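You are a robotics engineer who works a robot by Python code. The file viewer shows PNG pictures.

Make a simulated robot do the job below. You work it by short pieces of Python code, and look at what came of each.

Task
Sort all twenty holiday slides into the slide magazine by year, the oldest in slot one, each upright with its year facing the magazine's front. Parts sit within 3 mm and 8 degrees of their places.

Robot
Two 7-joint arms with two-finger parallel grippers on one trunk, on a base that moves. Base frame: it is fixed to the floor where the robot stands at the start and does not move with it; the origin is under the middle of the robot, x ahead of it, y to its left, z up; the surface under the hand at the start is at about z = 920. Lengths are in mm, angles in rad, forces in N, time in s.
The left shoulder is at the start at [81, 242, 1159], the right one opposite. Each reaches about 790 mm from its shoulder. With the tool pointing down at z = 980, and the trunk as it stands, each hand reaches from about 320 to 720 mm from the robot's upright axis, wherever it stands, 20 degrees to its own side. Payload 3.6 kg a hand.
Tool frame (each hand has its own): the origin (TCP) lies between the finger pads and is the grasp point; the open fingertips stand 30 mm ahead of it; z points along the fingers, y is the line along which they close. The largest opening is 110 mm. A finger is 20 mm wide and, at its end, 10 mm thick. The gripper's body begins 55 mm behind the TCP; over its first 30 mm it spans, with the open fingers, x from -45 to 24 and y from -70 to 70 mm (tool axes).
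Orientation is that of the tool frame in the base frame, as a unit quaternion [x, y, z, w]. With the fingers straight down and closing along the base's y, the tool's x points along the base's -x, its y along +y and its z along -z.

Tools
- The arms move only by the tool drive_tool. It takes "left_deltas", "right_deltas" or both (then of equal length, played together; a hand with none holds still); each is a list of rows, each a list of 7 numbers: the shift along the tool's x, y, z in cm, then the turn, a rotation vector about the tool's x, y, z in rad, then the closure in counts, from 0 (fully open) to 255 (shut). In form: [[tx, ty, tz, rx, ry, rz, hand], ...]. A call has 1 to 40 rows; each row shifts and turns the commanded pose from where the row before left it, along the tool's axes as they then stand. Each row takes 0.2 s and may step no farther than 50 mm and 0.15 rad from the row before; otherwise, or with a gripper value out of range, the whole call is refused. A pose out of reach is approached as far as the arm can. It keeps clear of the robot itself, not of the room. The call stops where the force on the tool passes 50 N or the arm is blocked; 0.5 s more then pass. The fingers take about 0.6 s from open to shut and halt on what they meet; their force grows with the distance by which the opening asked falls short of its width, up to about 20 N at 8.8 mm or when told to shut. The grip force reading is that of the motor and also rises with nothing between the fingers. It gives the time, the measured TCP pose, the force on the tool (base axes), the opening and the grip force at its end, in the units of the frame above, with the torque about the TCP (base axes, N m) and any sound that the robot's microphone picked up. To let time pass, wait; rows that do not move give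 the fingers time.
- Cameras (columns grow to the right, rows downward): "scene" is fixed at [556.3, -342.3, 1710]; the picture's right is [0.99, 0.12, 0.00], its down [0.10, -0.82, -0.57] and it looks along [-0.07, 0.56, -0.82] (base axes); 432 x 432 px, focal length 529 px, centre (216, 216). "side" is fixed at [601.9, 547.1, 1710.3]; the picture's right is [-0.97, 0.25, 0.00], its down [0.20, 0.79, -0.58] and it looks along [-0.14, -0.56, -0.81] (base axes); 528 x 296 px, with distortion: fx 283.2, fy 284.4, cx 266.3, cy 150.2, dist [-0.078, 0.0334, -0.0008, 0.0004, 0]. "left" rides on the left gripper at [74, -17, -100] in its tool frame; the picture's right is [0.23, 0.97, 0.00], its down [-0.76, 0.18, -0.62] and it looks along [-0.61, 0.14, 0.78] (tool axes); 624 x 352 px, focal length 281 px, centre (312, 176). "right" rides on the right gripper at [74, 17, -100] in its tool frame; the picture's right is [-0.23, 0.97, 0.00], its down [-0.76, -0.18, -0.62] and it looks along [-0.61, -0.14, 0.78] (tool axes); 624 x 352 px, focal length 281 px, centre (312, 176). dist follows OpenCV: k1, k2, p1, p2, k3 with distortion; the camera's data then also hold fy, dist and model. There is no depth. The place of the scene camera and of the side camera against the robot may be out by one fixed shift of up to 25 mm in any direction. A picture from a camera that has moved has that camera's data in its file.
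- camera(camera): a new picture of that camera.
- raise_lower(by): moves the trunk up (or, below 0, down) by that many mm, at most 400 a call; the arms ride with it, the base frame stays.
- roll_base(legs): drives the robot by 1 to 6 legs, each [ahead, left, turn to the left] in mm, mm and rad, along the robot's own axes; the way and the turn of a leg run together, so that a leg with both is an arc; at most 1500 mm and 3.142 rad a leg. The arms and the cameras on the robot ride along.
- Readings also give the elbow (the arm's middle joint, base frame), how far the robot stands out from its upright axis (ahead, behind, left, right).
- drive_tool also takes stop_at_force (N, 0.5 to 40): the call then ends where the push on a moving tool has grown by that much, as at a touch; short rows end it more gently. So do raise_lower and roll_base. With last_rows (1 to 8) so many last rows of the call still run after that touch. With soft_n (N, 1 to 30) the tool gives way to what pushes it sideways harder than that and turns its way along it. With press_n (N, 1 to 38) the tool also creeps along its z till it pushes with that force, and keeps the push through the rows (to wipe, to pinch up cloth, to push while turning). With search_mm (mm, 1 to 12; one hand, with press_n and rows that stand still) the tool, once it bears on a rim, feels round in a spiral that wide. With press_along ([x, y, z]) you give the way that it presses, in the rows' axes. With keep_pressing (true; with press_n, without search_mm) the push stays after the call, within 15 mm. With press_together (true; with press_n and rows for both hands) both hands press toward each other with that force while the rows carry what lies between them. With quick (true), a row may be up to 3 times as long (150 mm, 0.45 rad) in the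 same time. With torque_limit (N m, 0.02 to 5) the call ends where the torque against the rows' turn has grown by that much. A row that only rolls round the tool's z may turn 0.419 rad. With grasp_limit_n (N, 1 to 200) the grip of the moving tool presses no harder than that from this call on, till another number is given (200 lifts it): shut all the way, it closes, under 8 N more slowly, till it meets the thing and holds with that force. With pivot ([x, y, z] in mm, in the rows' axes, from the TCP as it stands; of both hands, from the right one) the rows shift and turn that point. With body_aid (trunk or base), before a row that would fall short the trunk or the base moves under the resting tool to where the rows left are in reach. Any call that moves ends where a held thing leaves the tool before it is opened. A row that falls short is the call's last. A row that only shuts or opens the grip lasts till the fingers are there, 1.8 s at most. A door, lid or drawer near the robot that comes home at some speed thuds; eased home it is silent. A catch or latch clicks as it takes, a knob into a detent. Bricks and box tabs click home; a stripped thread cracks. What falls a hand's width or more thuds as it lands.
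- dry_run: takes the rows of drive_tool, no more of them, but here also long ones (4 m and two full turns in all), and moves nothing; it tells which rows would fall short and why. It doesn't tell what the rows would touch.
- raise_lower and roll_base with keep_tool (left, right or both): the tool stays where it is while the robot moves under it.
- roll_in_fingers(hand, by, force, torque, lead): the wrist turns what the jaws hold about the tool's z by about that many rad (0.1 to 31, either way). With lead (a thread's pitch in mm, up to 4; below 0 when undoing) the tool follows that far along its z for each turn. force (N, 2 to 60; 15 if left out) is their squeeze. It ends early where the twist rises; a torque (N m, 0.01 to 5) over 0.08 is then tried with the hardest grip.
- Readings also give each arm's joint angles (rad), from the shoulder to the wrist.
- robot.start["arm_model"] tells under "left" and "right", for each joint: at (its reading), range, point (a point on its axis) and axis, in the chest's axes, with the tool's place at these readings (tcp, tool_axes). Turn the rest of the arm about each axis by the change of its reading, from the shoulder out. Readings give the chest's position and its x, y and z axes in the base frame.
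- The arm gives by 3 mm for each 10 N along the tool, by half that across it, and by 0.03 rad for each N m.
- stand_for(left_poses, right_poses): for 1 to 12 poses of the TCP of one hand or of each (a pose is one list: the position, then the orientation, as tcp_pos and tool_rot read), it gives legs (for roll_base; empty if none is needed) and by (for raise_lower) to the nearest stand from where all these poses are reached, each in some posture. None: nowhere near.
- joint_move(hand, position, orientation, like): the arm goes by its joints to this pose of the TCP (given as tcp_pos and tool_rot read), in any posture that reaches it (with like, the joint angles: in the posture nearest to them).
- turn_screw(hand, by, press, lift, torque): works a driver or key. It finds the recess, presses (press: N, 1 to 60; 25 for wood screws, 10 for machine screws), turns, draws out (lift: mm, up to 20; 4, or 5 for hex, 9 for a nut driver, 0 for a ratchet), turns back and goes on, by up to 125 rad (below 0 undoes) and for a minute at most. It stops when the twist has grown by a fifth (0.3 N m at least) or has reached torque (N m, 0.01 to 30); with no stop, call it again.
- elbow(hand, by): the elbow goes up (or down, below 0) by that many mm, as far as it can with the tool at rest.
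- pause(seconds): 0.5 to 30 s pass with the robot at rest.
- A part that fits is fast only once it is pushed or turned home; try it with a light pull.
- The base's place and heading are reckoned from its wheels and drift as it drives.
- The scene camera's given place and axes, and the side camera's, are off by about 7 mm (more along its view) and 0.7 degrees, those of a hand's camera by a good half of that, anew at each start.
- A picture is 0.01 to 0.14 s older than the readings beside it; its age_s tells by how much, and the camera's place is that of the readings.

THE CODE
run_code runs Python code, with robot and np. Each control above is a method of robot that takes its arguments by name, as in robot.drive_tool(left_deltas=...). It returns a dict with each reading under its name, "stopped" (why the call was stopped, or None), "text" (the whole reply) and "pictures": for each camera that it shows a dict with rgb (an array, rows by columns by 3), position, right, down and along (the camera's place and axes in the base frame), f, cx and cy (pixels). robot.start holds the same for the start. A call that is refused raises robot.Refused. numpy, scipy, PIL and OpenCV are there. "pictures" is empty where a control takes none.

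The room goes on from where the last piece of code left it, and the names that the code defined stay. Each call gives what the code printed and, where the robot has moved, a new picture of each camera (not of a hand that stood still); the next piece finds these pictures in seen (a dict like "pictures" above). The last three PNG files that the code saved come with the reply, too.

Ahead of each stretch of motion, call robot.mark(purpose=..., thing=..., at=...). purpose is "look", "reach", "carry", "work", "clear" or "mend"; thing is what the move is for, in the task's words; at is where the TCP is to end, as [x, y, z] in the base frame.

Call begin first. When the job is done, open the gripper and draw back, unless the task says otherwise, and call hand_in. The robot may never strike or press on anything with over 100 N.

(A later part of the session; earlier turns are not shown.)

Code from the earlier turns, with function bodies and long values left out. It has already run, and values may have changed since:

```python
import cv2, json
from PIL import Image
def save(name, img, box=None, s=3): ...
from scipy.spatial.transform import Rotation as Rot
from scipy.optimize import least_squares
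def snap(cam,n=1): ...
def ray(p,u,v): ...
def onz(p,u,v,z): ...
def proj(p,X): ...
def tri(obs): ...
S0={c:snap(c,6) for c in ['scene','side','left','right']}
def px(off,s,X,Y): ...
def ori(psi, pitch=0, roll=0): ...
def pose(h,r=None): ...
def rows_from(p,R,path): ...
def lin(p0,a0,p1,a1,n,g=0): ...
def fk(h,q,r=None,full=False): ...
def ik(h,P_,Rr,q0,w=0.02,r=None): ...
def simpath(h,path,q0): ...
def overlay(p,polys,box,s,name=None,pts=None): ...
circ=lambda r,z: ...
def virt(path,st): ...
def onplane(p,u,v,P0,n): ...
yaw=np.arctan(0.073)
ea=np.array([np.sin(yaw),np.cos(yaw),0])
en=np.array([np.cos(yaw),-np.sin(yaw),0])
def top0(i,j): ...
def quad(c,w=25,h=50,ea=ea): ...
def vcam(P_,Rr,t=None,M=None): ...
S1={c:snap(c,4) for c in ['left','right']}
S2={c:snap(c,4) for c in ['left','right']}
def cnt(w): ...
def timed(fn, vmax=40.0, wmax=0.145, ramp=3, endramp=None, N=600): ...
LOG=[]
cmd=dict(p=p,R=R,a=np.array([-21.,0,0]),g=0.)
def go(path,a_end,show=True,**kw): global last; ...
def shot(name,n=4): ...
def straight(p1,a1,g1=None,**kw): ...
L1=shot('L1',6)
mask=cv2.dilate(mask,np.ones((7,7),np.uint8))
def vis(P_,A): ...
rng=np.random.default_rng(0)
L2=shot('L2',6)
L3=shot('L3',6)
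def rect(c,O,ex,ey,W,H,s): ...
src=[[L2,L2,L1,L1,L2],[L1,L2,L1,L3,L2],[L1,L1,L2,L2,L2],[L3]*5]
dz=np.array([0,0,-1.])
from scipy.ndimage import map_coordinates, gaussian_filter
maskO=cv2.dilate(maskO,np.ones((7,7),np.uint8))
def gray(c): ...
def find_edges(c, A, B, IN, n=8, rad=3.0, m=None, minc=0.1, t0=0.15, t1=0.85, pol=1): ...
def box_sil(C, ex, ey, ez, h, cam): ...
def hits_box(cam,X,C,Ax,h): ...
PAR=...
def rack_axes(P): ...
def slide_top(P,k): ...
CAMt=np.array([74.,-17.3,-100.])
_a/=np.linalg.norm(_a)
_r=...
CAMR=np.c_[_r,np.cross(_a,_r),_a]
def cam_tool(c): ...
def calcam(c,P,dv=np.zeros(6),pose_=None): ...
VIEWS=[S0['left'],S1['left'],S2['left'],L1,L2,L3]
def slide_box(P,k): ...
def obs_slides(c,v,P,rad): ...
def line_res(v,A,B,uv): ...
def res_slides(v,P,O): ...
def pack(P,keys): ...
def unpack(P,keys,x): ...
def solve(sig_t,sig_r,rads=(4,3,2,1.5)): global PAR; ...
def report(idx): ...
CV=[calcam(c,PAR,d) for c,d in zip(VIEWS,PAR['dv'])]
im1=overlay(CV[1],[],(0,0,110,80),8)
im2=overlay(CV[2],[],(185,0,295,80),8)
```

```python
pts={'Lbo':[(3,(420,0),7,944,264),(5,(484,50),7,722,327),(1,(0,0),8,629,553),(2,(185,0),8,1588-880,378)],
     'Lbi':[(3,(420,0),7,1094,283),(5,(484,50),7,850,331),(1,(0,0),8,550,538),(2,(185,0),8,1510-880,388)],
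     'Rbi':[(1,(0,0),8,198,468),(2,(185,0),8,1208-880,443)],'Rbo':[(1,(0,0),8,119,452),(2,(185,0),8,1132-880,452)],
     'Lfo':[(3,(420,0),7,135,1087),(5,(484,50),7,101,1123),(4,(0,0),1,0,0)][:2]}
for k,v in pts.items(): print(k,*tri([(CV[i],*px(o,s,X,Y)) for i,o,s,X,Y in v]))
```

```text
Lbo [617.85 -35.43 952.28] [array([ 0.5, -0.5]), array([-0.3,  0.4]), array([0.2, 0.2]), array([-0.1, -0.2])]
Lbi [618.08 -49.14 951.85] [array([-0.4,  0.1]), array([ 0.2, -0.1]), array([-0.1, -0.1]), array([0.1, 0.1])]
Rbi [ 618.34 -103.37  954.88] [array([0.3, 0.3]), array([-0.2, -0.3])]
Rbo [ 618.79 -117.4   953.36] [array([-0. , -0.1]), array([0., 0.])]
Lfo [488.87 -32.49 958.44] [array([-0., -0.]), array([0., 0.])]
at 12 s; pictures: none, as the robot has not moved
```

```python
# mag: x,y (centre), ztop, yaw(deg), half length, inner half width, outer half width
PAR['mag']=np.array([549.,-77.5,952.3,0.5,69.,27.4,41.2])
def mag_axes(P):
    y=np.radians(P['mag'][3]); return np.array([[np.cos(y),np.sin(y),0],[-np.sin(y),np.cos(y),0],[0,0,1.]])
def magpt(P,a,b,z=0): return P['mag'][:3]+np.array([a,b,z])@mag_axes(P)
def strip_edges(P):
    L,wi,wo=P['mag'][4:7]; E=[]
    for sg in(1,-1):
        mid=magpt(P,0,sg*(wi+wo)/2)
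        E+=[(magpt(P,-L,sg*wi),magpt(P,L,sg*wi),mid,24),(magpt(P,-L,sg*wo),magpt(P,L,sg*wo),mid,24),(magpt(P,-L,sg*wi),magpt(P,-L,sg*wo),mid,4),(magpt(P,L,sg*wi),magpt(P,L,sg*wo),mid,4)]
    return E
def obs_mag(c,v,P,rad):
    out=[];bx=[slide_box(P,k) for k in c.get('present',range(20))]+c.get('occ',[])
    for e,(A,B,IN,n) in enumerate(strip_edges(P)):
        for tt,uv in find_edges(v,A,B,IN,n=n,rad=rad,m=c['mask'],t0=.04 if n>4 else .25,t1=.96 if n>4 else .75,minc=0.15):
            X=A+(B-A)*tt
            if any(hits_box(v['position'],X,b[0],b[1],b[2]+3) for b in bx): continue
            out.append(np.r_[e,uv])
    return np.array(out).reshape(-1,3)
def res_mag(v,P,O):
    if len(O)==0: return np.zeros(0)
    E=strip_edges(P);A=np.array([e[0] for e in E]);B=np.array([e[1] for e in E]);i=O[:,0].astype(int)
    return line_res(v,A[i],B[i],O[:,1:3])
def solve(sig_t=0.6,sig_r=0.1,rads=(3,2,1.5),keys=['rack','size','he','drift','dv','mag'],quiet=False):
    global PAR
    for rad in rads:
        OB=[];OM=[]
        for c,d in zip(VIEWS,PAR['dv']):
            v=calcam(c,PAR,d); OB.append(obs_slides(c,v,PAR,rad)); OM.append(obs_mag(c,v,PAR,rad))
        def f(x):
            P=unpack(PAR,keys,x); r=[]
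            for c,d,O,M in zip(VIEWS,P['dv'],OB,OM):
                v=calcam(c,P,d); r+=[res_slides(v,P,O),res_mag(v,P,M)]
            r=np.concatenate(r)/0.4; r=np.sign(r)*np.sqrt(np.log1p(r*r))
            return np.r_[r,P['he']/[3,3,3,.4,.4,.4],P['drift']/[5,5,.5],(P['dv']/([sig_t]*3+[sig_r]*3)).ravel(),(P['rack'][4:]-[70,50,18])/0.05]
        s=least_squares(f,pack(PAR,keys),max_nfev=12); PAR=unpack(PAR,keys,s.x)
    md=lambda a:round(float(np.median(abs(a))),2) if len(a) else None
    print('cost',s.cost,[(c['name'],len(O),md(res_slides(calcam(c,PAR,d),PAR,O)),len(M),md(res_mag(calcam(c,PAR,d),PAR,M))) for c,d,O,M in zip(VIEWS,PAR['dv'],OB,OM)])
    for k in keys:
        if not(quiet and k=='dv'): print(k,PAR[k])
PAR['sl']=np.zeros((20,2))
solve(rads=(4,3,2,1.5))
CV=[calcam(c,PAR,d) for c,d in zip(VIEWS,PAR['dv'])]
def magpolys(P,dz=-4,pitch=None):
    L=P['mag'][4]; pitch=pitch or L/10
    return [([e[0],e[1]],(255,0,0)) for e in strip_edges(P)]+[([magpt(P,(k-10)*pitch,-10,dz),magpt(P,(k-10)*pitch,10,dz)],(0,255,0)) for k in range(21)]
overlay(CV[3],magpolys(PAR),(420,0,624,180),7,'a.png')
im1=overlay(CV[1],magpolys(PAR),(0,0,110,80),8);im2=overlay(CV[2],magpolys(PAR),(185,0,295,80),8)
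Image.fromarray(np.hstack([im1,im2])).save('c.png')
```

```text
cost 116.43604125635915 [('S0', 187, 0.09, 26, 0.05), ('S1', 193, 0.1, 53, 0.07), ('S2', 104, 0.09, 48, 0.06), ('L1', 90, 0.1, 90, 0.09), ('L2', 149, 0.1, 28, 0.14), ('L3', 160, 0.12, 72, 0.06)]
rack [ 502.86   50.12 1031.22    4.03   70.01   49.99   17.97]
size [ 2.92 50.16]
he [-0.88  2.5  -3.16  0.4   0.    0.  ]
drift [-0.88  0.86  0.14]
dv [[ 1.39  0.31  0.01  0.04  0.04 -0.03]
 [-1.41 -0.3  -0.55 -0.03  0.12  0.04]
 [ 0.04 -0.01  0.24  0.01 -0.03 -0.05]
 [ 0.22 -1.07 -0.3   0.04 -0.03 -0.02]
 [ 0.26  0.85 -0.52 -0.06  0.05  0.04]
 [-0.51  0.21  1.12  0.09  0.07  0.02]]
mag [547.37 -77.88 952.23   1.05  71.23  27.54  41.51]
at 12 s; pictures: a.png, c.png
```

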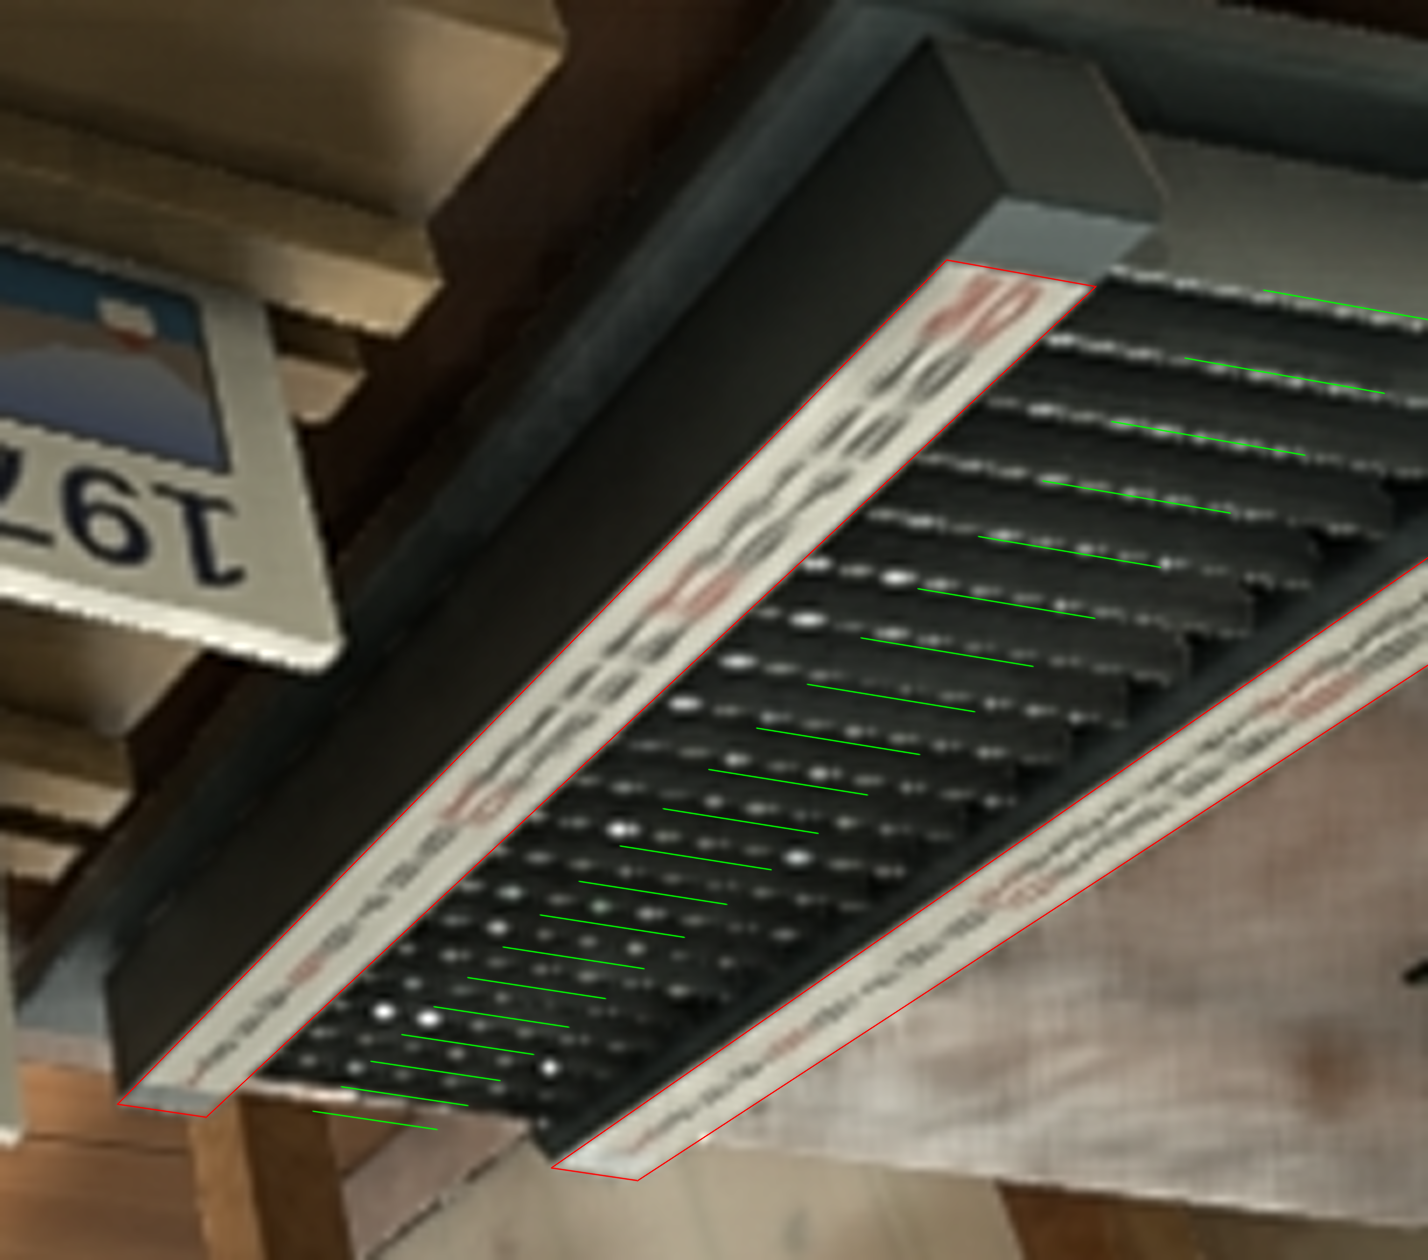

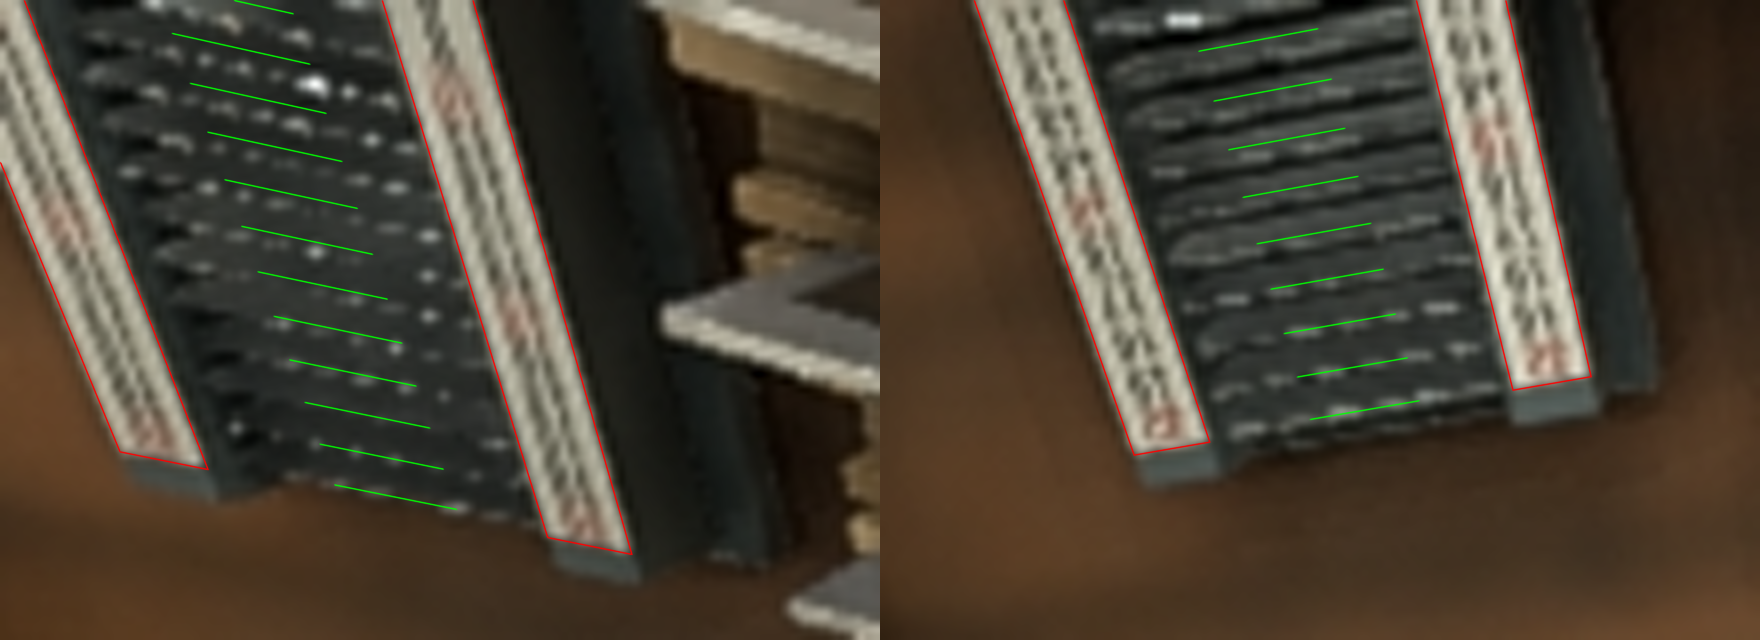

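```python
PAR['mag'][:2]+=3.2*mag_axes(PAR)[0,:2]; PAR['mag'][4]=68.
solve(rads=(1.2,1.0),quiet=True)
CV=[calcam(c,PAR,d) for c,d in zip(VIEWS,PAR['dv'])]
def prof(v,dz,a,bs=np.linspace(-20,15,36)):
    X=PAR['mag'][:3]+np.stack(np.broadcast_arrays(a[:,None],bs[None,:],dz),-1)@mag_axes(PAR)
    uv=proj(v,X.reshape(-1,3)); g=map_coordinates(v['g'],[uv[:,1]-.5,uv[:,0]-.5],order=1,cval=np.nan).reshape(len(a),-1)
    return np.nanmean(g,1)
a=np.arange(-66,66,0.1)
import warnings; warnings.simplefilter('ignore')
for dz in(-2,-3,-4,-5,-6):
    s=''
    for i in(1,2,3,5):
        g=prof(CV[i],dz,a); ok=np.isfinite(g); g=np.log(g[ok]); g=g-gaussian_filter(g,60)
        ps=np.arange(6.5,7.2,0.005); Z=np.array([(g*np.exp(2j*np.pi*a[ok]/p_)).mean() for p_ in ps]); k=abs(Z).argmax()
        z0=(g*np.exp(2j*np.pi*a[ok]/6.8)).mean()
        s+=' | %s pitch %.3f ph(6.8) %.2f'%(VIEWS[i]['name'],ps[k],np.angle(z0)/2/np.pi*6.8)
    print(dz,s)
overlay(CV[3],magpolys(PAR,-4,6.8),(420,0,624,180),7,'a.png');
```

```text
cost 105.13222698019375 [('S0', 187, 0.09, 27, 0.03), ('S1', 192, 0.1, 55, 0.08), ('S2', 103, 0.1, 48, 0.07), ('L1', 89, 0.09, 85, 0.06), ('L2', 149, 0.1, 25, 0.14), ('L3', 160, 0.12, 71, 0.05)]
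rack [ 502.87   50.15 1031.24    4.03   70.01   49.99   17.97]
size [ 2.91 50.16]
he [-0.91  2.46 -3.19  0.4   0.01 -0.  ]
drift [-0.91  0.93  0.14]
mag [550.38 -77.81 952.23   1.05  68.22  27.55  41.52]
-2  | S1 pitch 6.745 ph(6.8) -0.93 | S2 pitch 6.775 ph(6.8) -1.13 | L1 pitch 6.755 ph(6.8) 1.65 | L3 pitch 6.755 ph(6.8) 1.42
-3  | S1 pitch 6.775 ph(6.8) -0.53 | S2 pitch 6.790 ph(6.8) -1.01 | L1 pitch 6.800 ph(6.8) 0.71 | L3 pitch 6.795 ph(6.8) 0.48
-4  | S1 pitch 6.800 ph(6.8) -0.13 | S2 pitch 6.805 ph(6.8) -0.90 | L1 pitch 6.850 ph(6.8) -0.21 | L3 pitch 6.835 ph(6.8) -0.41
-5  | S1 pitch 6.820 ph(6.8) 0.26 | S2 pitch 6.820 ph(6.8) -0.78 | L1 pitch 6.890 ph(6.8) -1.10 | L3 pitch 6.865 ph(6.8) -1.27
-6  | S1 pitch 6.830 ph(6.8) 0.64 | S2 pitch 6.835 ph(6.8) -0.67 | L1 pitch 6.930 ph(6.8) -1.99 | L3 pitch 6.900 ph(6.8) -2.14
at 12 s; pictures: a.png
```

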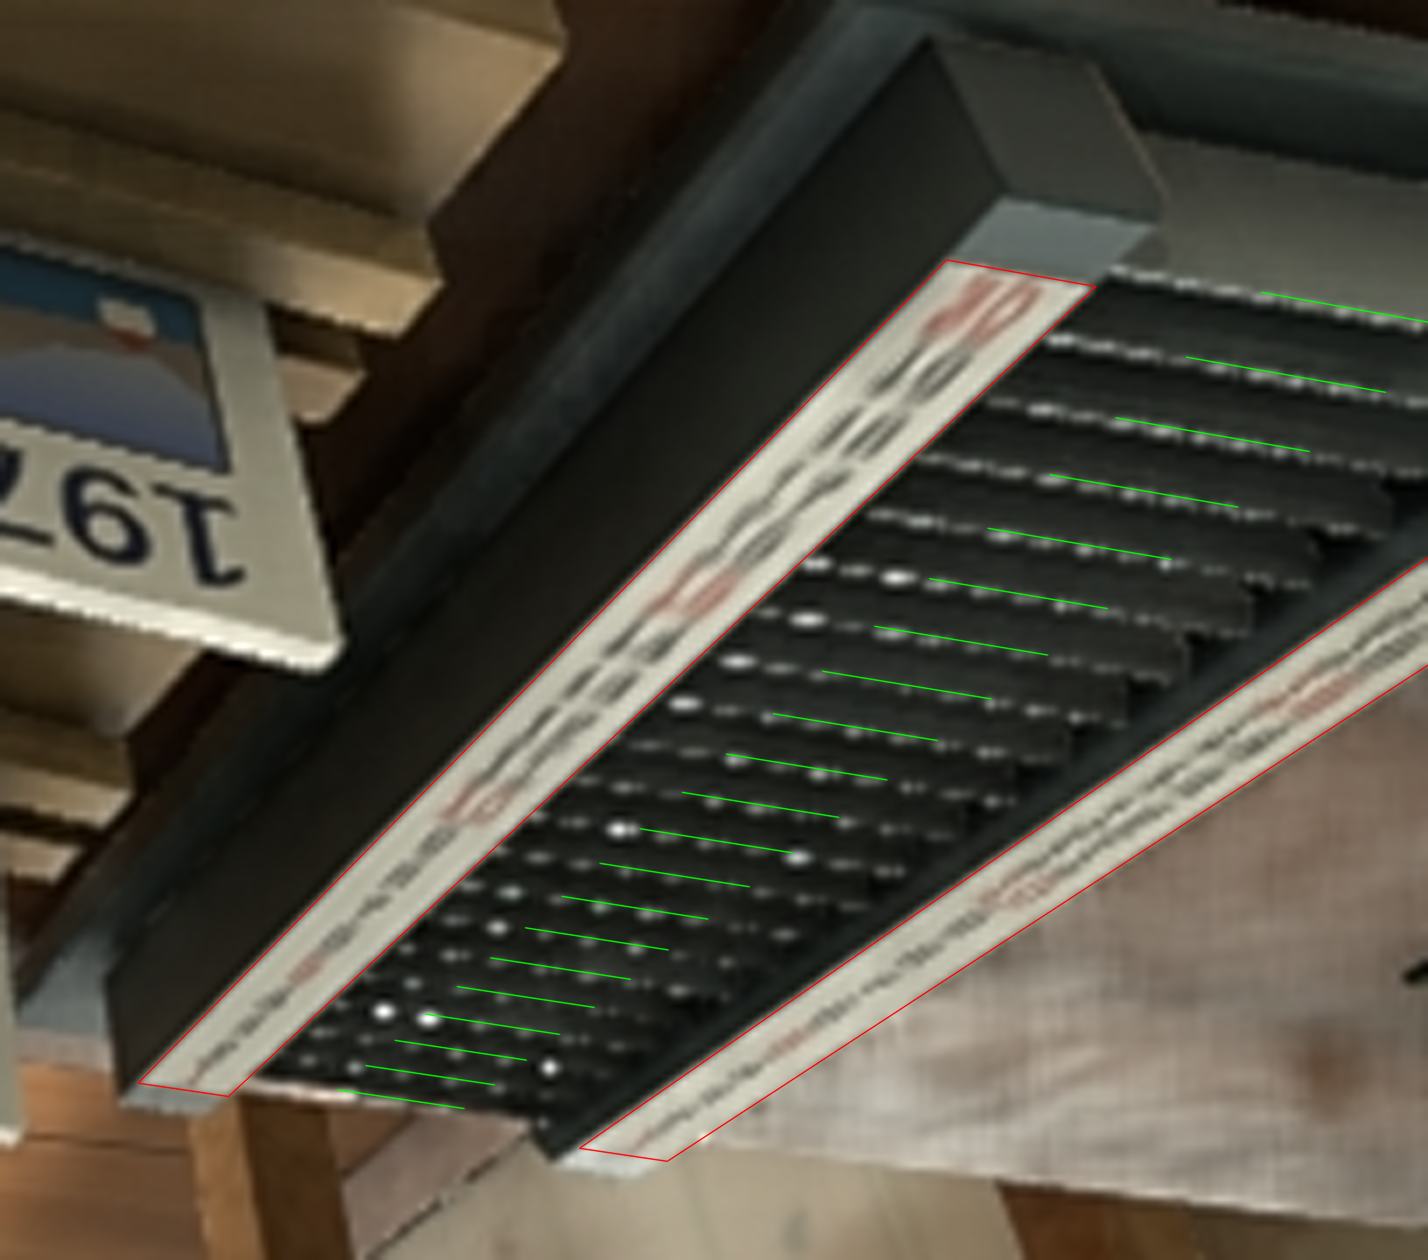

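```python
def toolcam(c):
    v=vcam(np.zeros(3),Rot.identity(),CAMt+PAR['he'][:3],CAMR@Rot.from_rotvec(np.radians(PAR['he'][3:])).as_matrix()); v['rgb']=c['rgb']; v['g']=gray(c); return v
def fing(w):
    o=[]
    for sg in(1,-1):
        o.append(([[-10,sg*w/2,-20],[-10,sg*w/2,30],[10,sg*w/2,30],[10,sg*w/2,-20]],(255,0,0)))
        o.append(([[10,sg*w/2,30],[10,sg*(w/2+10),30],[10,sg*(w/2+10),10]],(255,255,0)))
    return o
overlay(toolcam(L2),fing(18.3),(230,90,400,230),8,'a.png')
im1=overlay(toolcam(S2['left']),fing(110),(120,70,220,190),8);im2=overlay(toolcam(S2['left']),fing(110),(380,110,480,230),8)
Image.fromarray(np.hstack([im1,im2])).save('b.png')
print(tri([(CV[3],*px((420,0),7,932,38)),(CV[5],*px((484,50),7,632,168))]))
print(tri([(CV[3],*px((420,0),7,1005,198)),(CV[5],*px((484,50),7,752,277))]))
n_=mag_axes(PAR)[1]
print(onplane(CV[3],*px((420,0),7,932,38),magpt(PAR,0,41.5),n_),onplane(CV[5],*px((484,50),7,632,168),magpt(PAR,0,41.5),n_),onplane(CV[3],*px((420,0),7,108,975),magpt(PAR,0,41.5),n_))
```

```text
(array([624.63, -34.55, 930.73]), [array([ 0.3, -0.4]), array([-0.1,  0.3])])
(array([622.01, -37.64, 948.96]), [array([ 0.1, -0.1]), array([-0. ,  0.1])])
[624.2  -34.94 930.27] [624.64 -34.93 930.27] [477.65 -37.64 930.  ]
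at 12 s; pictures: a.png, b.png
```

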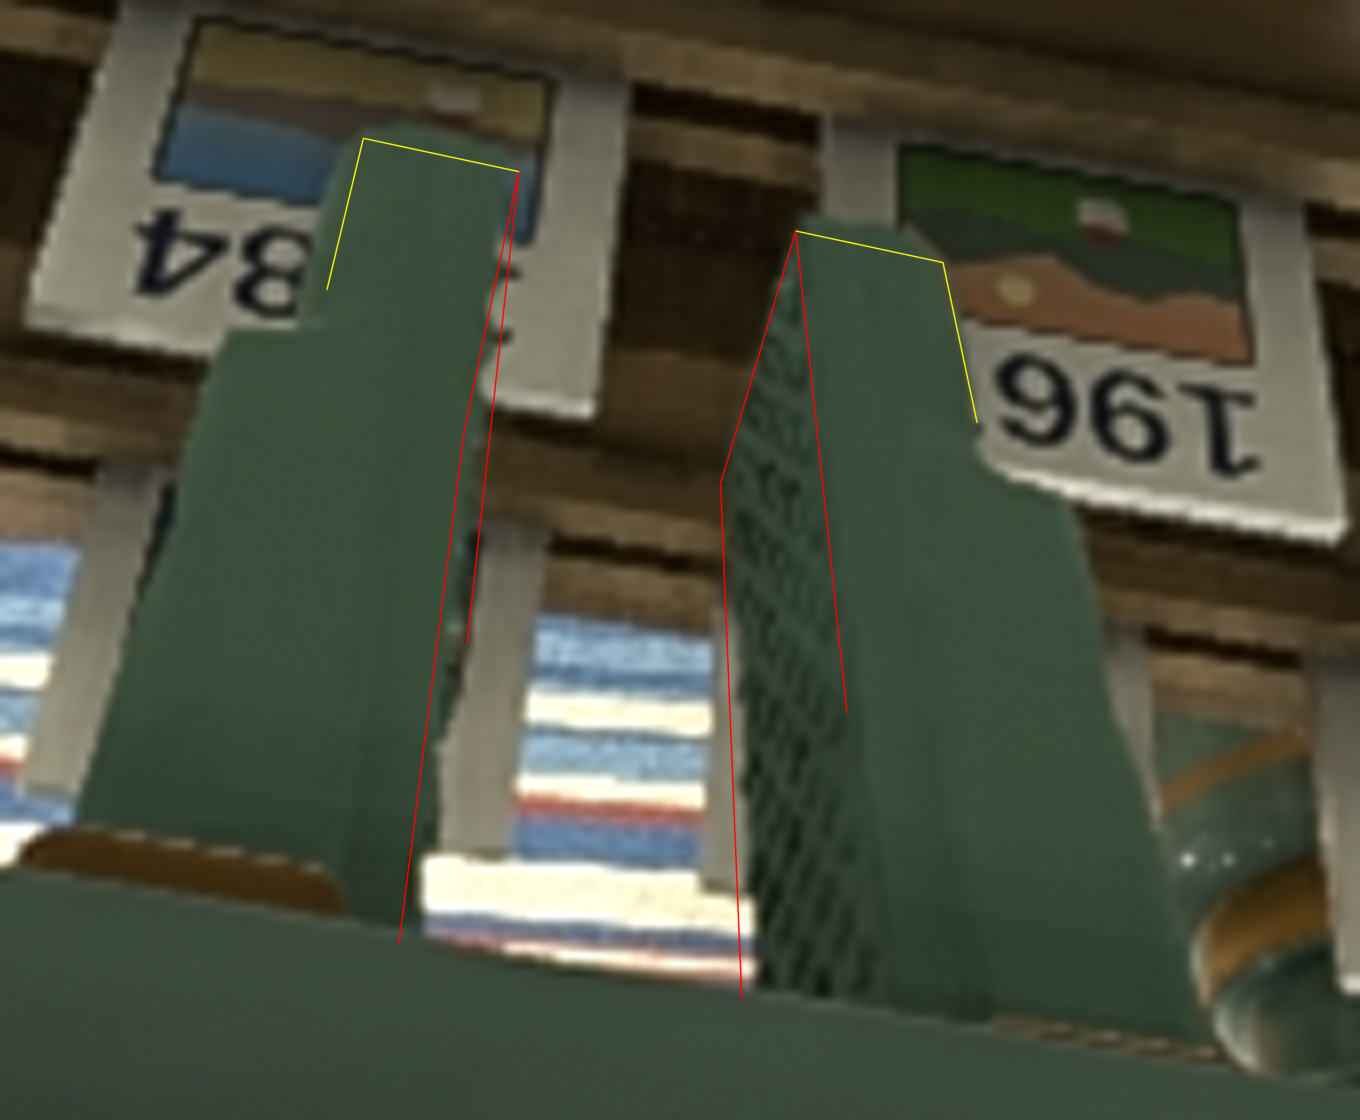

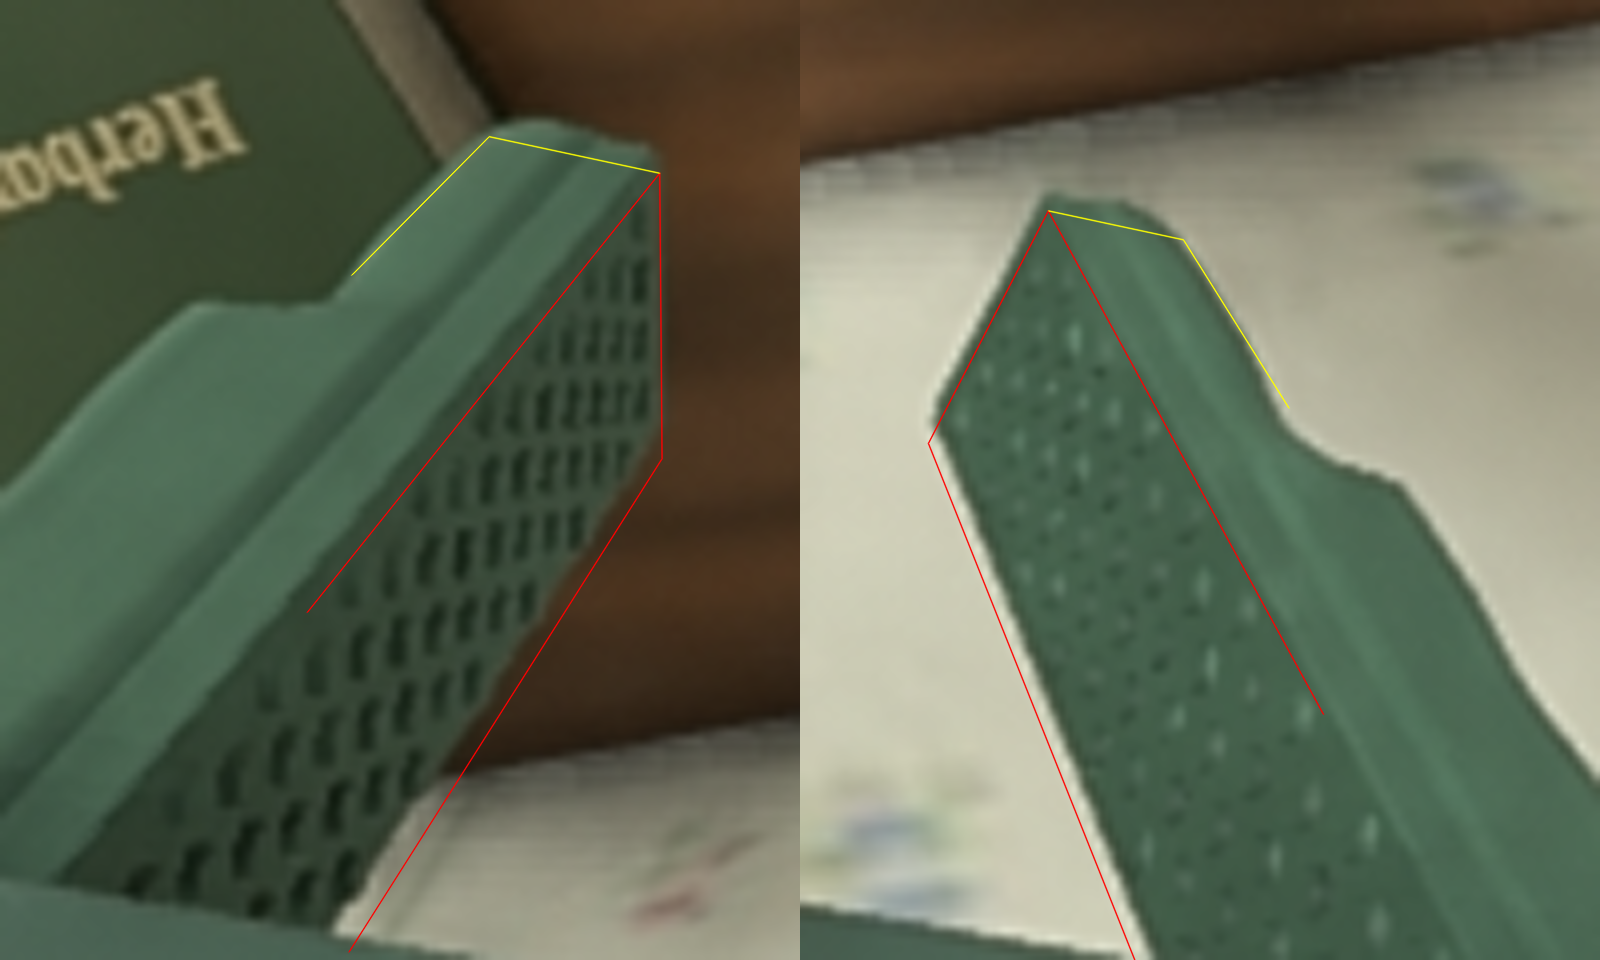

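```python
Ax=rack_axes(PAR); en,ea=Ax[0],Ax[1]
lab=np.array([[slide_top(PAR,k)+en*1.5+ea*a-[0,0,b] for b in (3,15) for a in (-20,-7,7,20)] for k in range(20)])
tops=np.array([slide_top(PAR,k)+ea*a for k in range(20) for a in (-25,0,25)])
print(slide_top(PAR,14),slide_top(PAR,19))
C=[]
for k in range(12000):
    P_=rng.uniform([630,200,1030],[665,320,1070]); A=rng.uniform([-185,-8,0],[-130,0,0])
    v=vis(P_,A)
    if v is not None and v[19]>0: C.append((v[19],P_,A,vcam(P_,ori(*A))['position']))
C.sort(key=lambda a:-a[0])
for c in C[:3]+[c for c in C if c[2][0]>-165][:4]: print(c)
```

```text
[622.25 322.49 995.3 ] [672.12 318.98 977.33]
(np.float64(5.907808416209825), array([ 637.03,  272.99, 1044.14]), array([-183.53,   -2.28,    0.  ]), array([ 715.87,  285.45, 1141.12]))
(np.float64(5.897748629706585), array([ 640.82,  252.86, 1041.55]), array([-179.74,   -0.41,    0.  ]), array([ 715.44,  270.5 , 1141.02]))
(np.float64(5.838456173884598), array([ 639.57,  257.55, 1043.99]), array([-181.85,   -0.96,    0.  ]), array([ 715.75,  272.4 , 1142.74]))
(np.float64(5.0411333540247085), array([ 650.31,  279.33, 1039.91]), array([-159.44,   -0.56,    0.  ]), array([ 714.43,  321.87, 1139.18]))
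(np.float64(4.661979153196578), array([ 646.44,  292.41, 1044.32]), array([-162.92,   -0.84,    0.  ]), array([ 713.49,  331.11, 1143.22]))
(np.float64(4.637247817636789), array([ 651.74,  290.44, 1038.97]), array([-156.53,   -0.23,    0.  ]), array([ 713.09,  335.94, 1138.67]))
(np.float64(4.599641809809207), array([ 651.63,  286.95, 1038.26]), array([-153.05,   -1.28,    0.  ]), array([ 711.73,  336.91, 1136.58]))
at 12 s; pictures: none, as the robot has not moved
```

```python
T=(650,272,1036);A=(-172,0,0); print(vis(T,A),vcam(T,ori(*A))['position'])
robot.mark(purpose="reach",thing="slide 1962",at=list(T))
go(straight(T,A,vmax=35),A)
L4=shot('L4',6); L4['mask']=mask; VIEWS.append(L4); PAR['dv']=np.vstack([PAR['dv'],np.zeros(6)])
solve(rads=(4,2,1.2),quiet=True); report([3,4,5,6])
v=calcam(L4,PAR,PAR['dv'][-1])
Image.fromarray(np.hstack([rect(v,slide_top(PAR,k)+en*1.5-ea*32-dz_*6,ea,dz_,64,40,6) for dz_ in [np.array([0,0,-1.])] for k in (17,18,19)])).save('a.png')
Image.fromarray(overlay(L4,[],(0,0,624,240),3)[::-1,::-1]).save('b.png')
```

```text
None [ 720.87  299.43 1136.  ]
t 13.8 rows 6 stopped None err [-1.   1.9  0.1] [-0.25  0.33  0.02] F [-0.9, 1.0, -0.3] open 18.3 0.0 q [1.25, 1.326, -1.079, 1.473, 2.136, -2.011, -1.848]
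cost 129.74381471185734 [('S0', 187, 0.1, 26, 0.06), ('S1', 191, 0.1, 53, 0.08), ('S2', 103, 0.09, 48, 0.05), ('L1', 89, 0.1, 90, 0.09), ('L2', 149, 0.1, 28, 0.13), ('L3', 159, 0.11, 72, 0.07), ('L4', 116, 0.12, 49, 0.21)]
rack [ 502.76   50.11 1030.85    4.04   70.     49.99   17.97]
size [ 3.06 50.06]
he [-0.81  2.56 -2.73  0.38 -0.01 -0.  ]
drift [-0.9   0.79  0.14]
mag [547.25 -77.9  951.91   1.05  71.23  27.52  41.53]
L1 fit-cmd [ 0.09  0.39 -0.7 ] [ 0.02  0.15 -0.16] | camread-cmd [-0.15  1.47 -0.48] | tcp-cmd [-1.6  0.6 -0.2]
L2 fit-cmd [-0.36  0.6  -0.82] [ 0.05 -0.02  0.05] | camread-cmd [-0.6  -0.24 -0.4 ] | tcp-cmd [-2.   1.  -0.5]
L3 fit-cmd [-1.04  0.03 -0.02] [-0.17  0.21  0.09] | camread-cmd [-0.45 -0.17 -1.27] | tcp-cmd [-1.  -0.8 -1.3]
L4 fit-cmd [-1.93  0.23  0.16] [-0.2   0.31 -0.02] | camread-cmd [-2.04  0.17  0.77] | tcp-cmd [-1.   1.9  0.1]
at 14 s; pictures: scene, left, side, a.png, b.png
```

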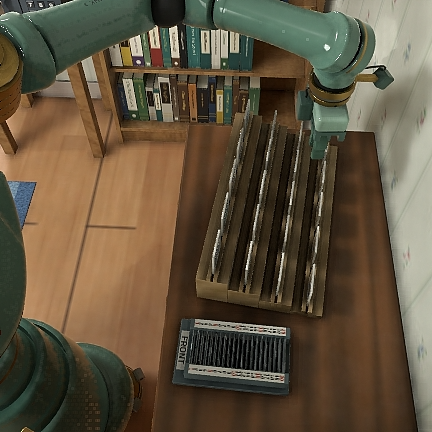

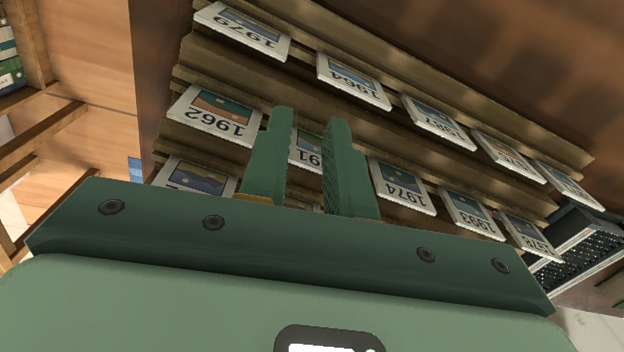

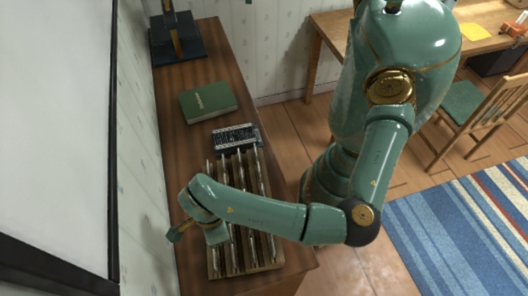

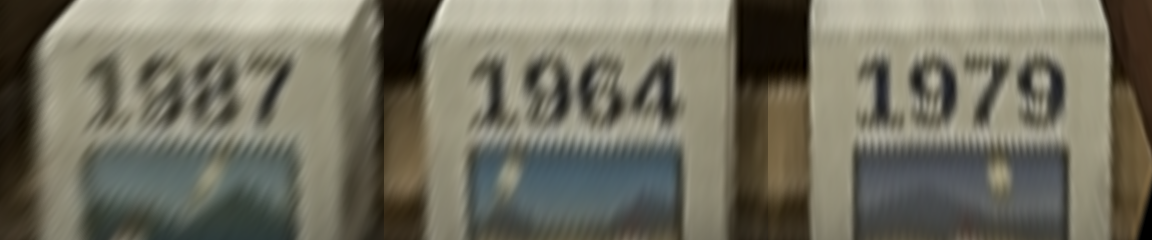

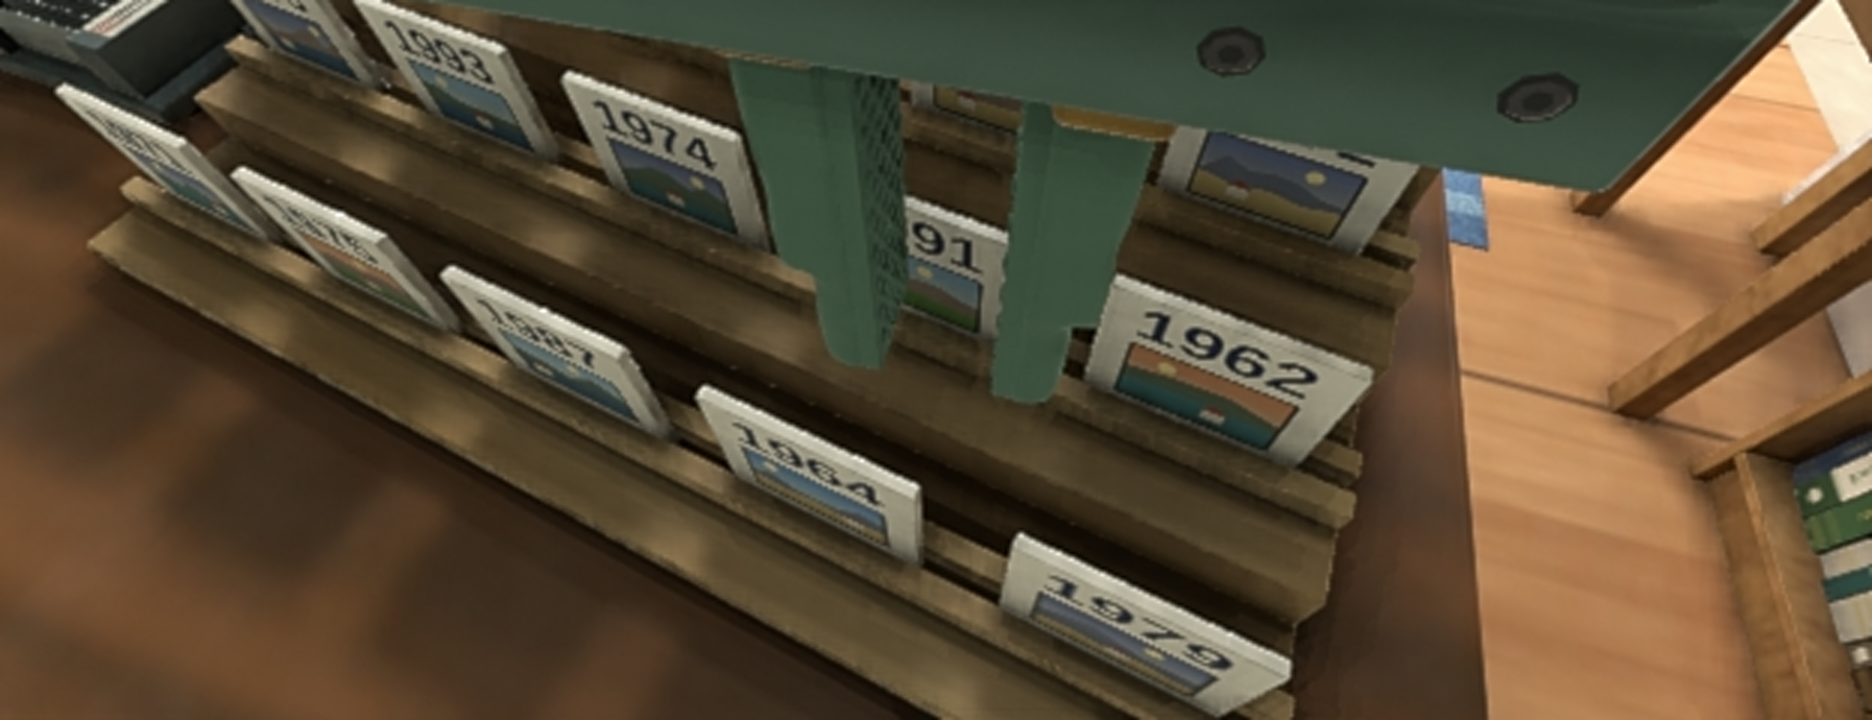

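```python
YEARS=[1968,1983,1989,1977,1981,1965,1986,1967,1984,1972,1978,1993,1974,1991,1962,1971,1975,1987,1964,1979]
ORDER=list(np.argsort(YEARS)); print([(YEARS[k],int(k)) for k in ORDER])
PAR['mag'][:2]+=(PAR['mag'][4]-68.1)*mag_axes(PAR)[0,:2]; PAR['mag'][4]=68.1
_obs_mag=obs_mag
def obs_mag(c,v,P,rad):
    O=_obs_mag(c,v,P,rad)
    if v['position'][0]>650 or v['position'][1]>150: O=O[(O[:,0]!=2)&(O[:,0]!=6)]
    return O
import inspect
def solve(sig_t=0.6,sig_r=0.1,rads=(3,2,1.5),keys=['rack','size','he','drift','dv','mag'],quiet=False):
    global PAR
    for rad in rads:
        OB=[];OM=[]
        for c,d in zip(VIEWS,PAR['dv']):
            v=calcam(c,PAR,d); OB.append(obs_slides(c,v,PAR,rad)); OM.append(obs_mag(c,v,PAR,rad))
        def f(x):
            P=unpack(PAR,keys,x); r=[]
            for c,d,O,M in zip(VIEWS,P['dv'],OB,OM):
                v=calcam(c,P,d); r+=[res_slides(v,P,O),res_mag(v,P,M)]
            r=np.concatenate(r)/0.4; r=np.sign(r)*np.sqrt(np.log1p(r*r))
            return np.r_[r,P['he']/[3,3,3,.4,.4,.4],P['drift']/[5,5,.5],(P['dv']/([sig_t]*3+[sig_r]*3)).ravel(),(P['rack'][4:]-[70,50,18])/0.05,(P['mag'][4]-68.05)/0.05]
        s=least_squares(f,pack(PAR,keys),max_nfev=10); PAR=unpack(PAR,keys,s.x)
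    md=lambda a:round(float(np.median(abs(a))),2) if len(a) else None
    print('cost',s.cost,[(c['name'],len(O),md(res_slides(calcam(c,PAR,d),PAR,O)),len(M),md(res_mag(calcam(c,PAR,d),PAR,M))) for c,d,O,M in zip(VIEWS,PAR['dv'],OB,OM)])
    for k in keys:
        if not(quiet and k=='dv'): print(k,PAR[k])
def addview(c,**kw):
    c.update(kw); c.setdefault('mask',mask); VIEWS.append(c); PAR['dv']=np.vstack([PAR['dv'],np.zeros(6)])
T=slide_top(PAR,14)+[1,0,36];A=(-90-PAR['rack'][3],0,0)
robot.mark(purpose="reach",thing="slide 1962",at=list(map(float,T)))
go(straight(T,A,vmax=35,ramp=2),A)
c=shot('P1',4); addview(c)
solve(rads=(4,2,1.2),quiet=True); report([3,4,5,6,7])
v=calcam(c,PAR,PAR['dv'][-1])
overlay(v,[(quad(slide_top(PAR,k)-rack_axes(PAR)[0]*1.5,ea=rack_axes(PAR)[1]),(255,0,0)) for k in range(20)],(0,0,624,240),3,'a.png');
```

```text
[(1962, 14), (1964, 18), (1965, 5), (1967, 7), (1968, 0), (1971, 15), (1972, 9), (1974, 12), (1975, 16), (1977, 3), (1978, 10), (1979, 19), (1981, 4), (1983, 1), (1984, 8), (1986, 6), (1987, 17), (1989, 2), (1991, 13), (1993, 11)]
t 16.4 rows 11 stopped None err [-1.1  -0.69 -0.01] [-0.17 -0.16  0.06] F [0.5, 0.5, 0.9] open 18.3 0.1 q [1.215, 1.484, -1.126, 1.529, 2.136, -1.885, -0.634]
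cost 137.44184360318448 [('S0', 187, 0.1, 27, 0.04), ('S1', 191, 0.1, 55, 0.08), ('S2', 102, 0.09, 48, 0.07), ('L1', 89, 0.09, 84, 0.07), ('L2', 149, 0.09, 25, 0.12), ('L3', 159, 0.11, 70, 0.05), ('L4', 115, 0.11, 54, 0.21), ('P1', 51, 0.16, 0, None)]
rack [ 502.75   49.81 1030.83    3.96   70.01   49.99   17.97]
size [ 3.07 50.05]
he [-0.99  2.69 -2.85  0.39  0.01 -0.04]
drift [-1.3   0.31  0.16]
mag [550.58 -78.09 951.87   1.12  68.05  27.52  41.54]
L1 fit-cmd [ 0.11  0.4  -0.88] [ 0.    0.15 -0.14] | camread-cmd [-0.15  1.47 -0.48] | tcp-cmd [-1.6  0.6 -0.2]
L2 fit-cmd [-0.46  0.61 -0.97] [ 0.04 -0.02  0.07] | camread-cmd [-0.6  -0.24 -0.4 ] | tcp-cmd [-2.   1.  -0.5]
L3 fit-cmd [-1.03  0.05 -0.16] [-0.17  0.21  0.11] | camread-cmd [-0.45 -0.17 -1.27] | tcp-cmd [-1.  -0.8 -1.3]
L4 fit-cmd [-2.09  0.34  0.05] [-0.2   0.31  0.  ] | camread-cmd [-2.04  0.17  0.77] | tcp-cmd [-1.   1.9  0.1]
P1 fit-cmd [-1.37 -0.32  0.42] [-0.13 -0.18  0.02] | camread-cmd [-1.71 -0.3  -0.41] | tcp-cmd [-1.1  -0.69 -0.01]
at 16 s; pictures: scene, left, side, a.png
```

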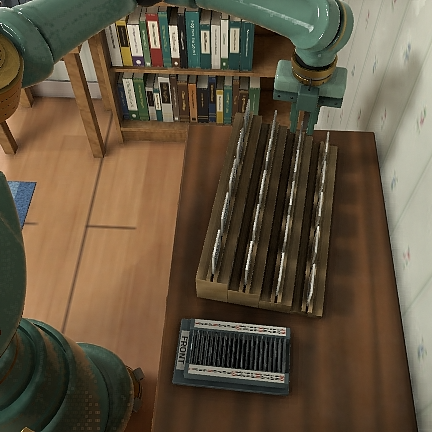

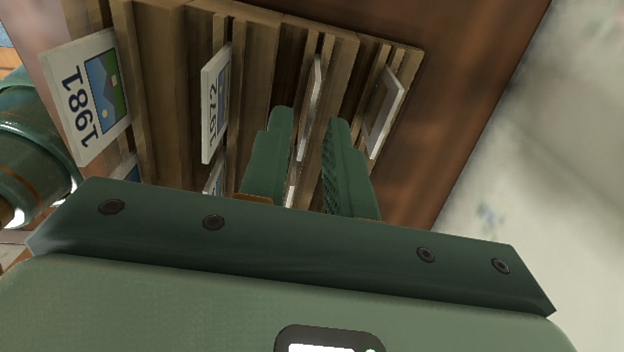

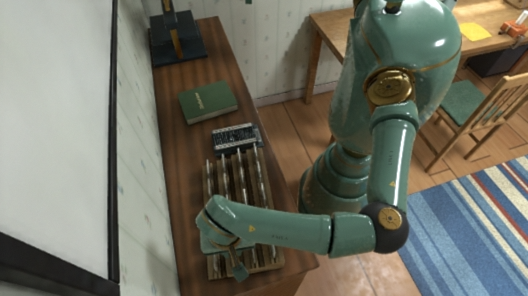

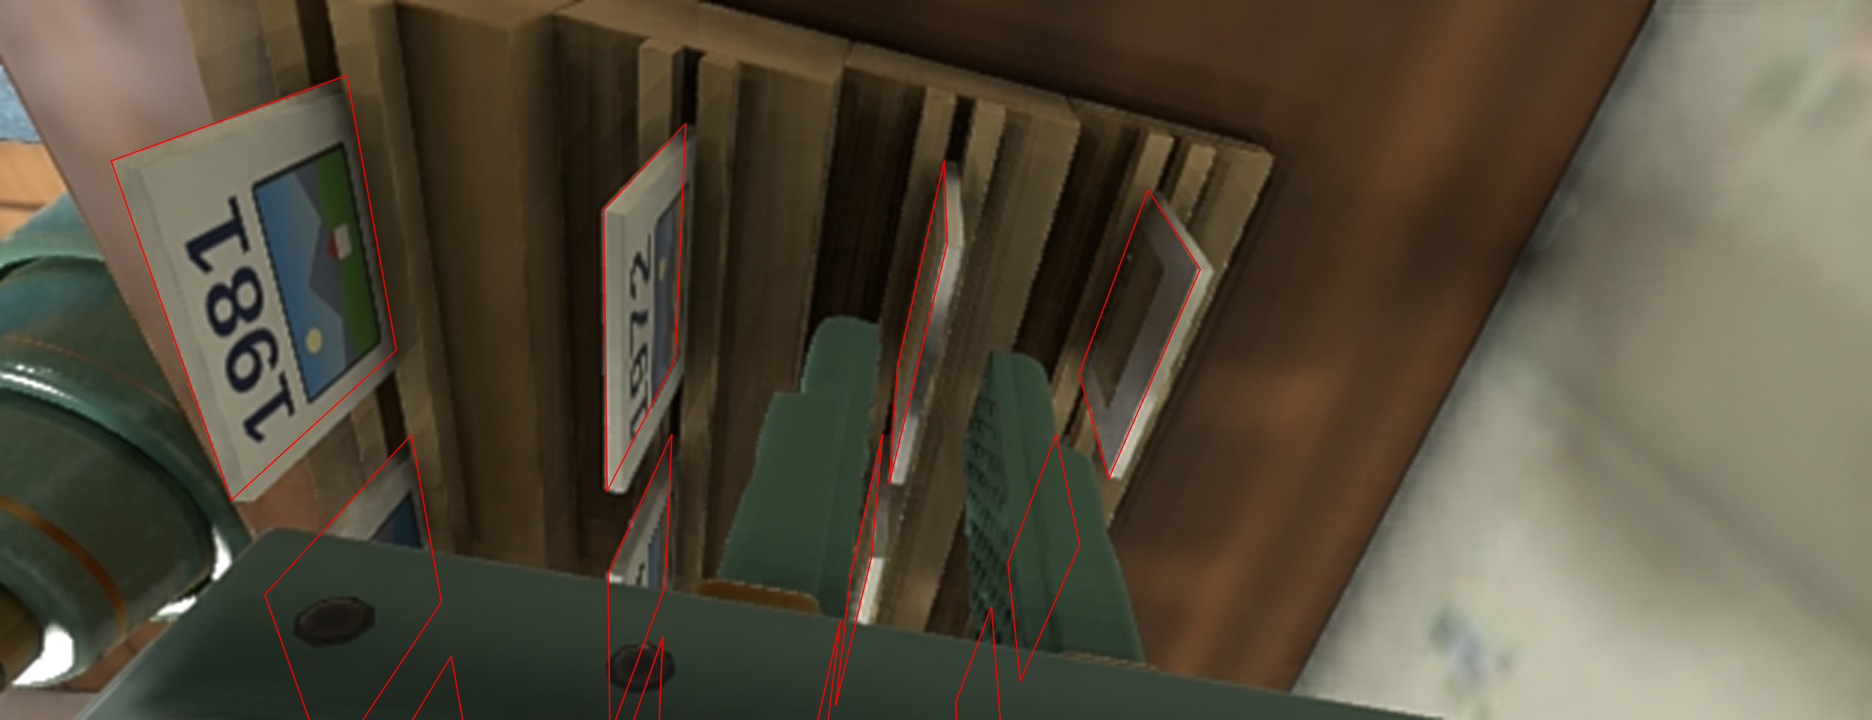

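```python
def locate(c,rads=(4,2,1.2),sig_t=0.8,sig_r=0.12):
    d=np.zeros(6)
    for rad in rads:
        v=calcam(c,PAR,d); O=obs_slides(c,v,PAR,rad); M=obs_mag(c,v,PAR,rad)
        def f(x):
            v=calcam(c,PAR,x); r=np.r_[res_slides(v,PAR,O),res_mag(v,PAR,M)]/0.4
            return np.r_[np.sign(r)*np.sqrt(np.log1p(r*r)),x/([sig_t]*3+[sig_r]*3)]
        d=least_squares(f,d,max_nfev=20).x
    v=calcam(c,PAR,d); t,Mx=cam_tool(c); c['d']=d; c['t']=t+d[:3]; c['M']=Rot.from_rotvec(np.radians(d[3:]))*Mx; c['v']=v
    r=np.r_[res_slides(v,PAR,O),res_mag(v,PAR,M)]; c['fit']=(len(O),len(M),round(float(np.median(abs(r))),2) if len(r) else None)
    c['e']=c['t']-c['cp']; c['er']=np.degrees((c['M']*c['cR'].inv()).as_rotvec())
    return c
locate(c); print(c['fit'],c['e'],c['er'])
DEPTH=8.5
T=slide_top(PAR,14)+[0,0,30-DEPTH]-c['e']; A=cmd['a']
robot.mark(purpose="reach",thing="slide 1962",at=list(map(float,T)))
path=straight(T,A,vmax=8,ramp=1,endramp=2); path+=[(path[-1][0],path[-1][1],cmd['g']),(path[-1][0],path[-1][1],255)]
go(path,A)
present=set(range(20))-{14}
maskH=np.zeros((352,624),np.uint8)
cv2.fillPoly(maskH,[np.array([(0,256),(28,238),(88,175),(255,196),(268,131),(290,104),(305,45),(332,45),(336,118),(356,160),(366,216),(515,243),(558,312),(624,352),(0,352)],np.int32)],1)
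maskH=cv2.dilate(maskH,np.ones((7,7),np.uint8))
c=shot('G1',4); c['mask']=maskH; c['present']=sorted(present); locate(c); print(c['fit'],c['e'],c['er'], 'slide in tool',c['M'].inv().apply(slide_top(PAR,14)-c['t']))
def boxpoly(C,Ax,h,col):
    o=[]
    for sg in(-1,1): o.append(([C+np.array([sg,a,b])*h@Ax for a,b in[(-1,-1),(1,-1),(1,1),(-1,1),(-1,-1)]],col))
    return o
overlay(c['v'],boxpoly(*slide_box(PAR,14),(255,0,0)),(240,30,380,220),6,'a.png');
```

```text
(51, 0, 0.15) [-1.35 -0.32  0.44] [-0.13 -0.16  0.  ]
t 17.9 rows 5 stopped None err [-0.97 -0.29 -0.85] [-0.08 -0.08  0.06] F [-0.3, 0.6, 0.0] open 2.2 20.3 q [1.185, 1.48, -1.14, 1.524, 2.107, -1.827, -0.663]
(38, 0, 0.13) [-1.91 -0.16  0.02] [-0.12  0.01  0.12] slide in tool [-0.08  0.57 21.08]
at 18 s; pictures: scene, left, side, a.png
```

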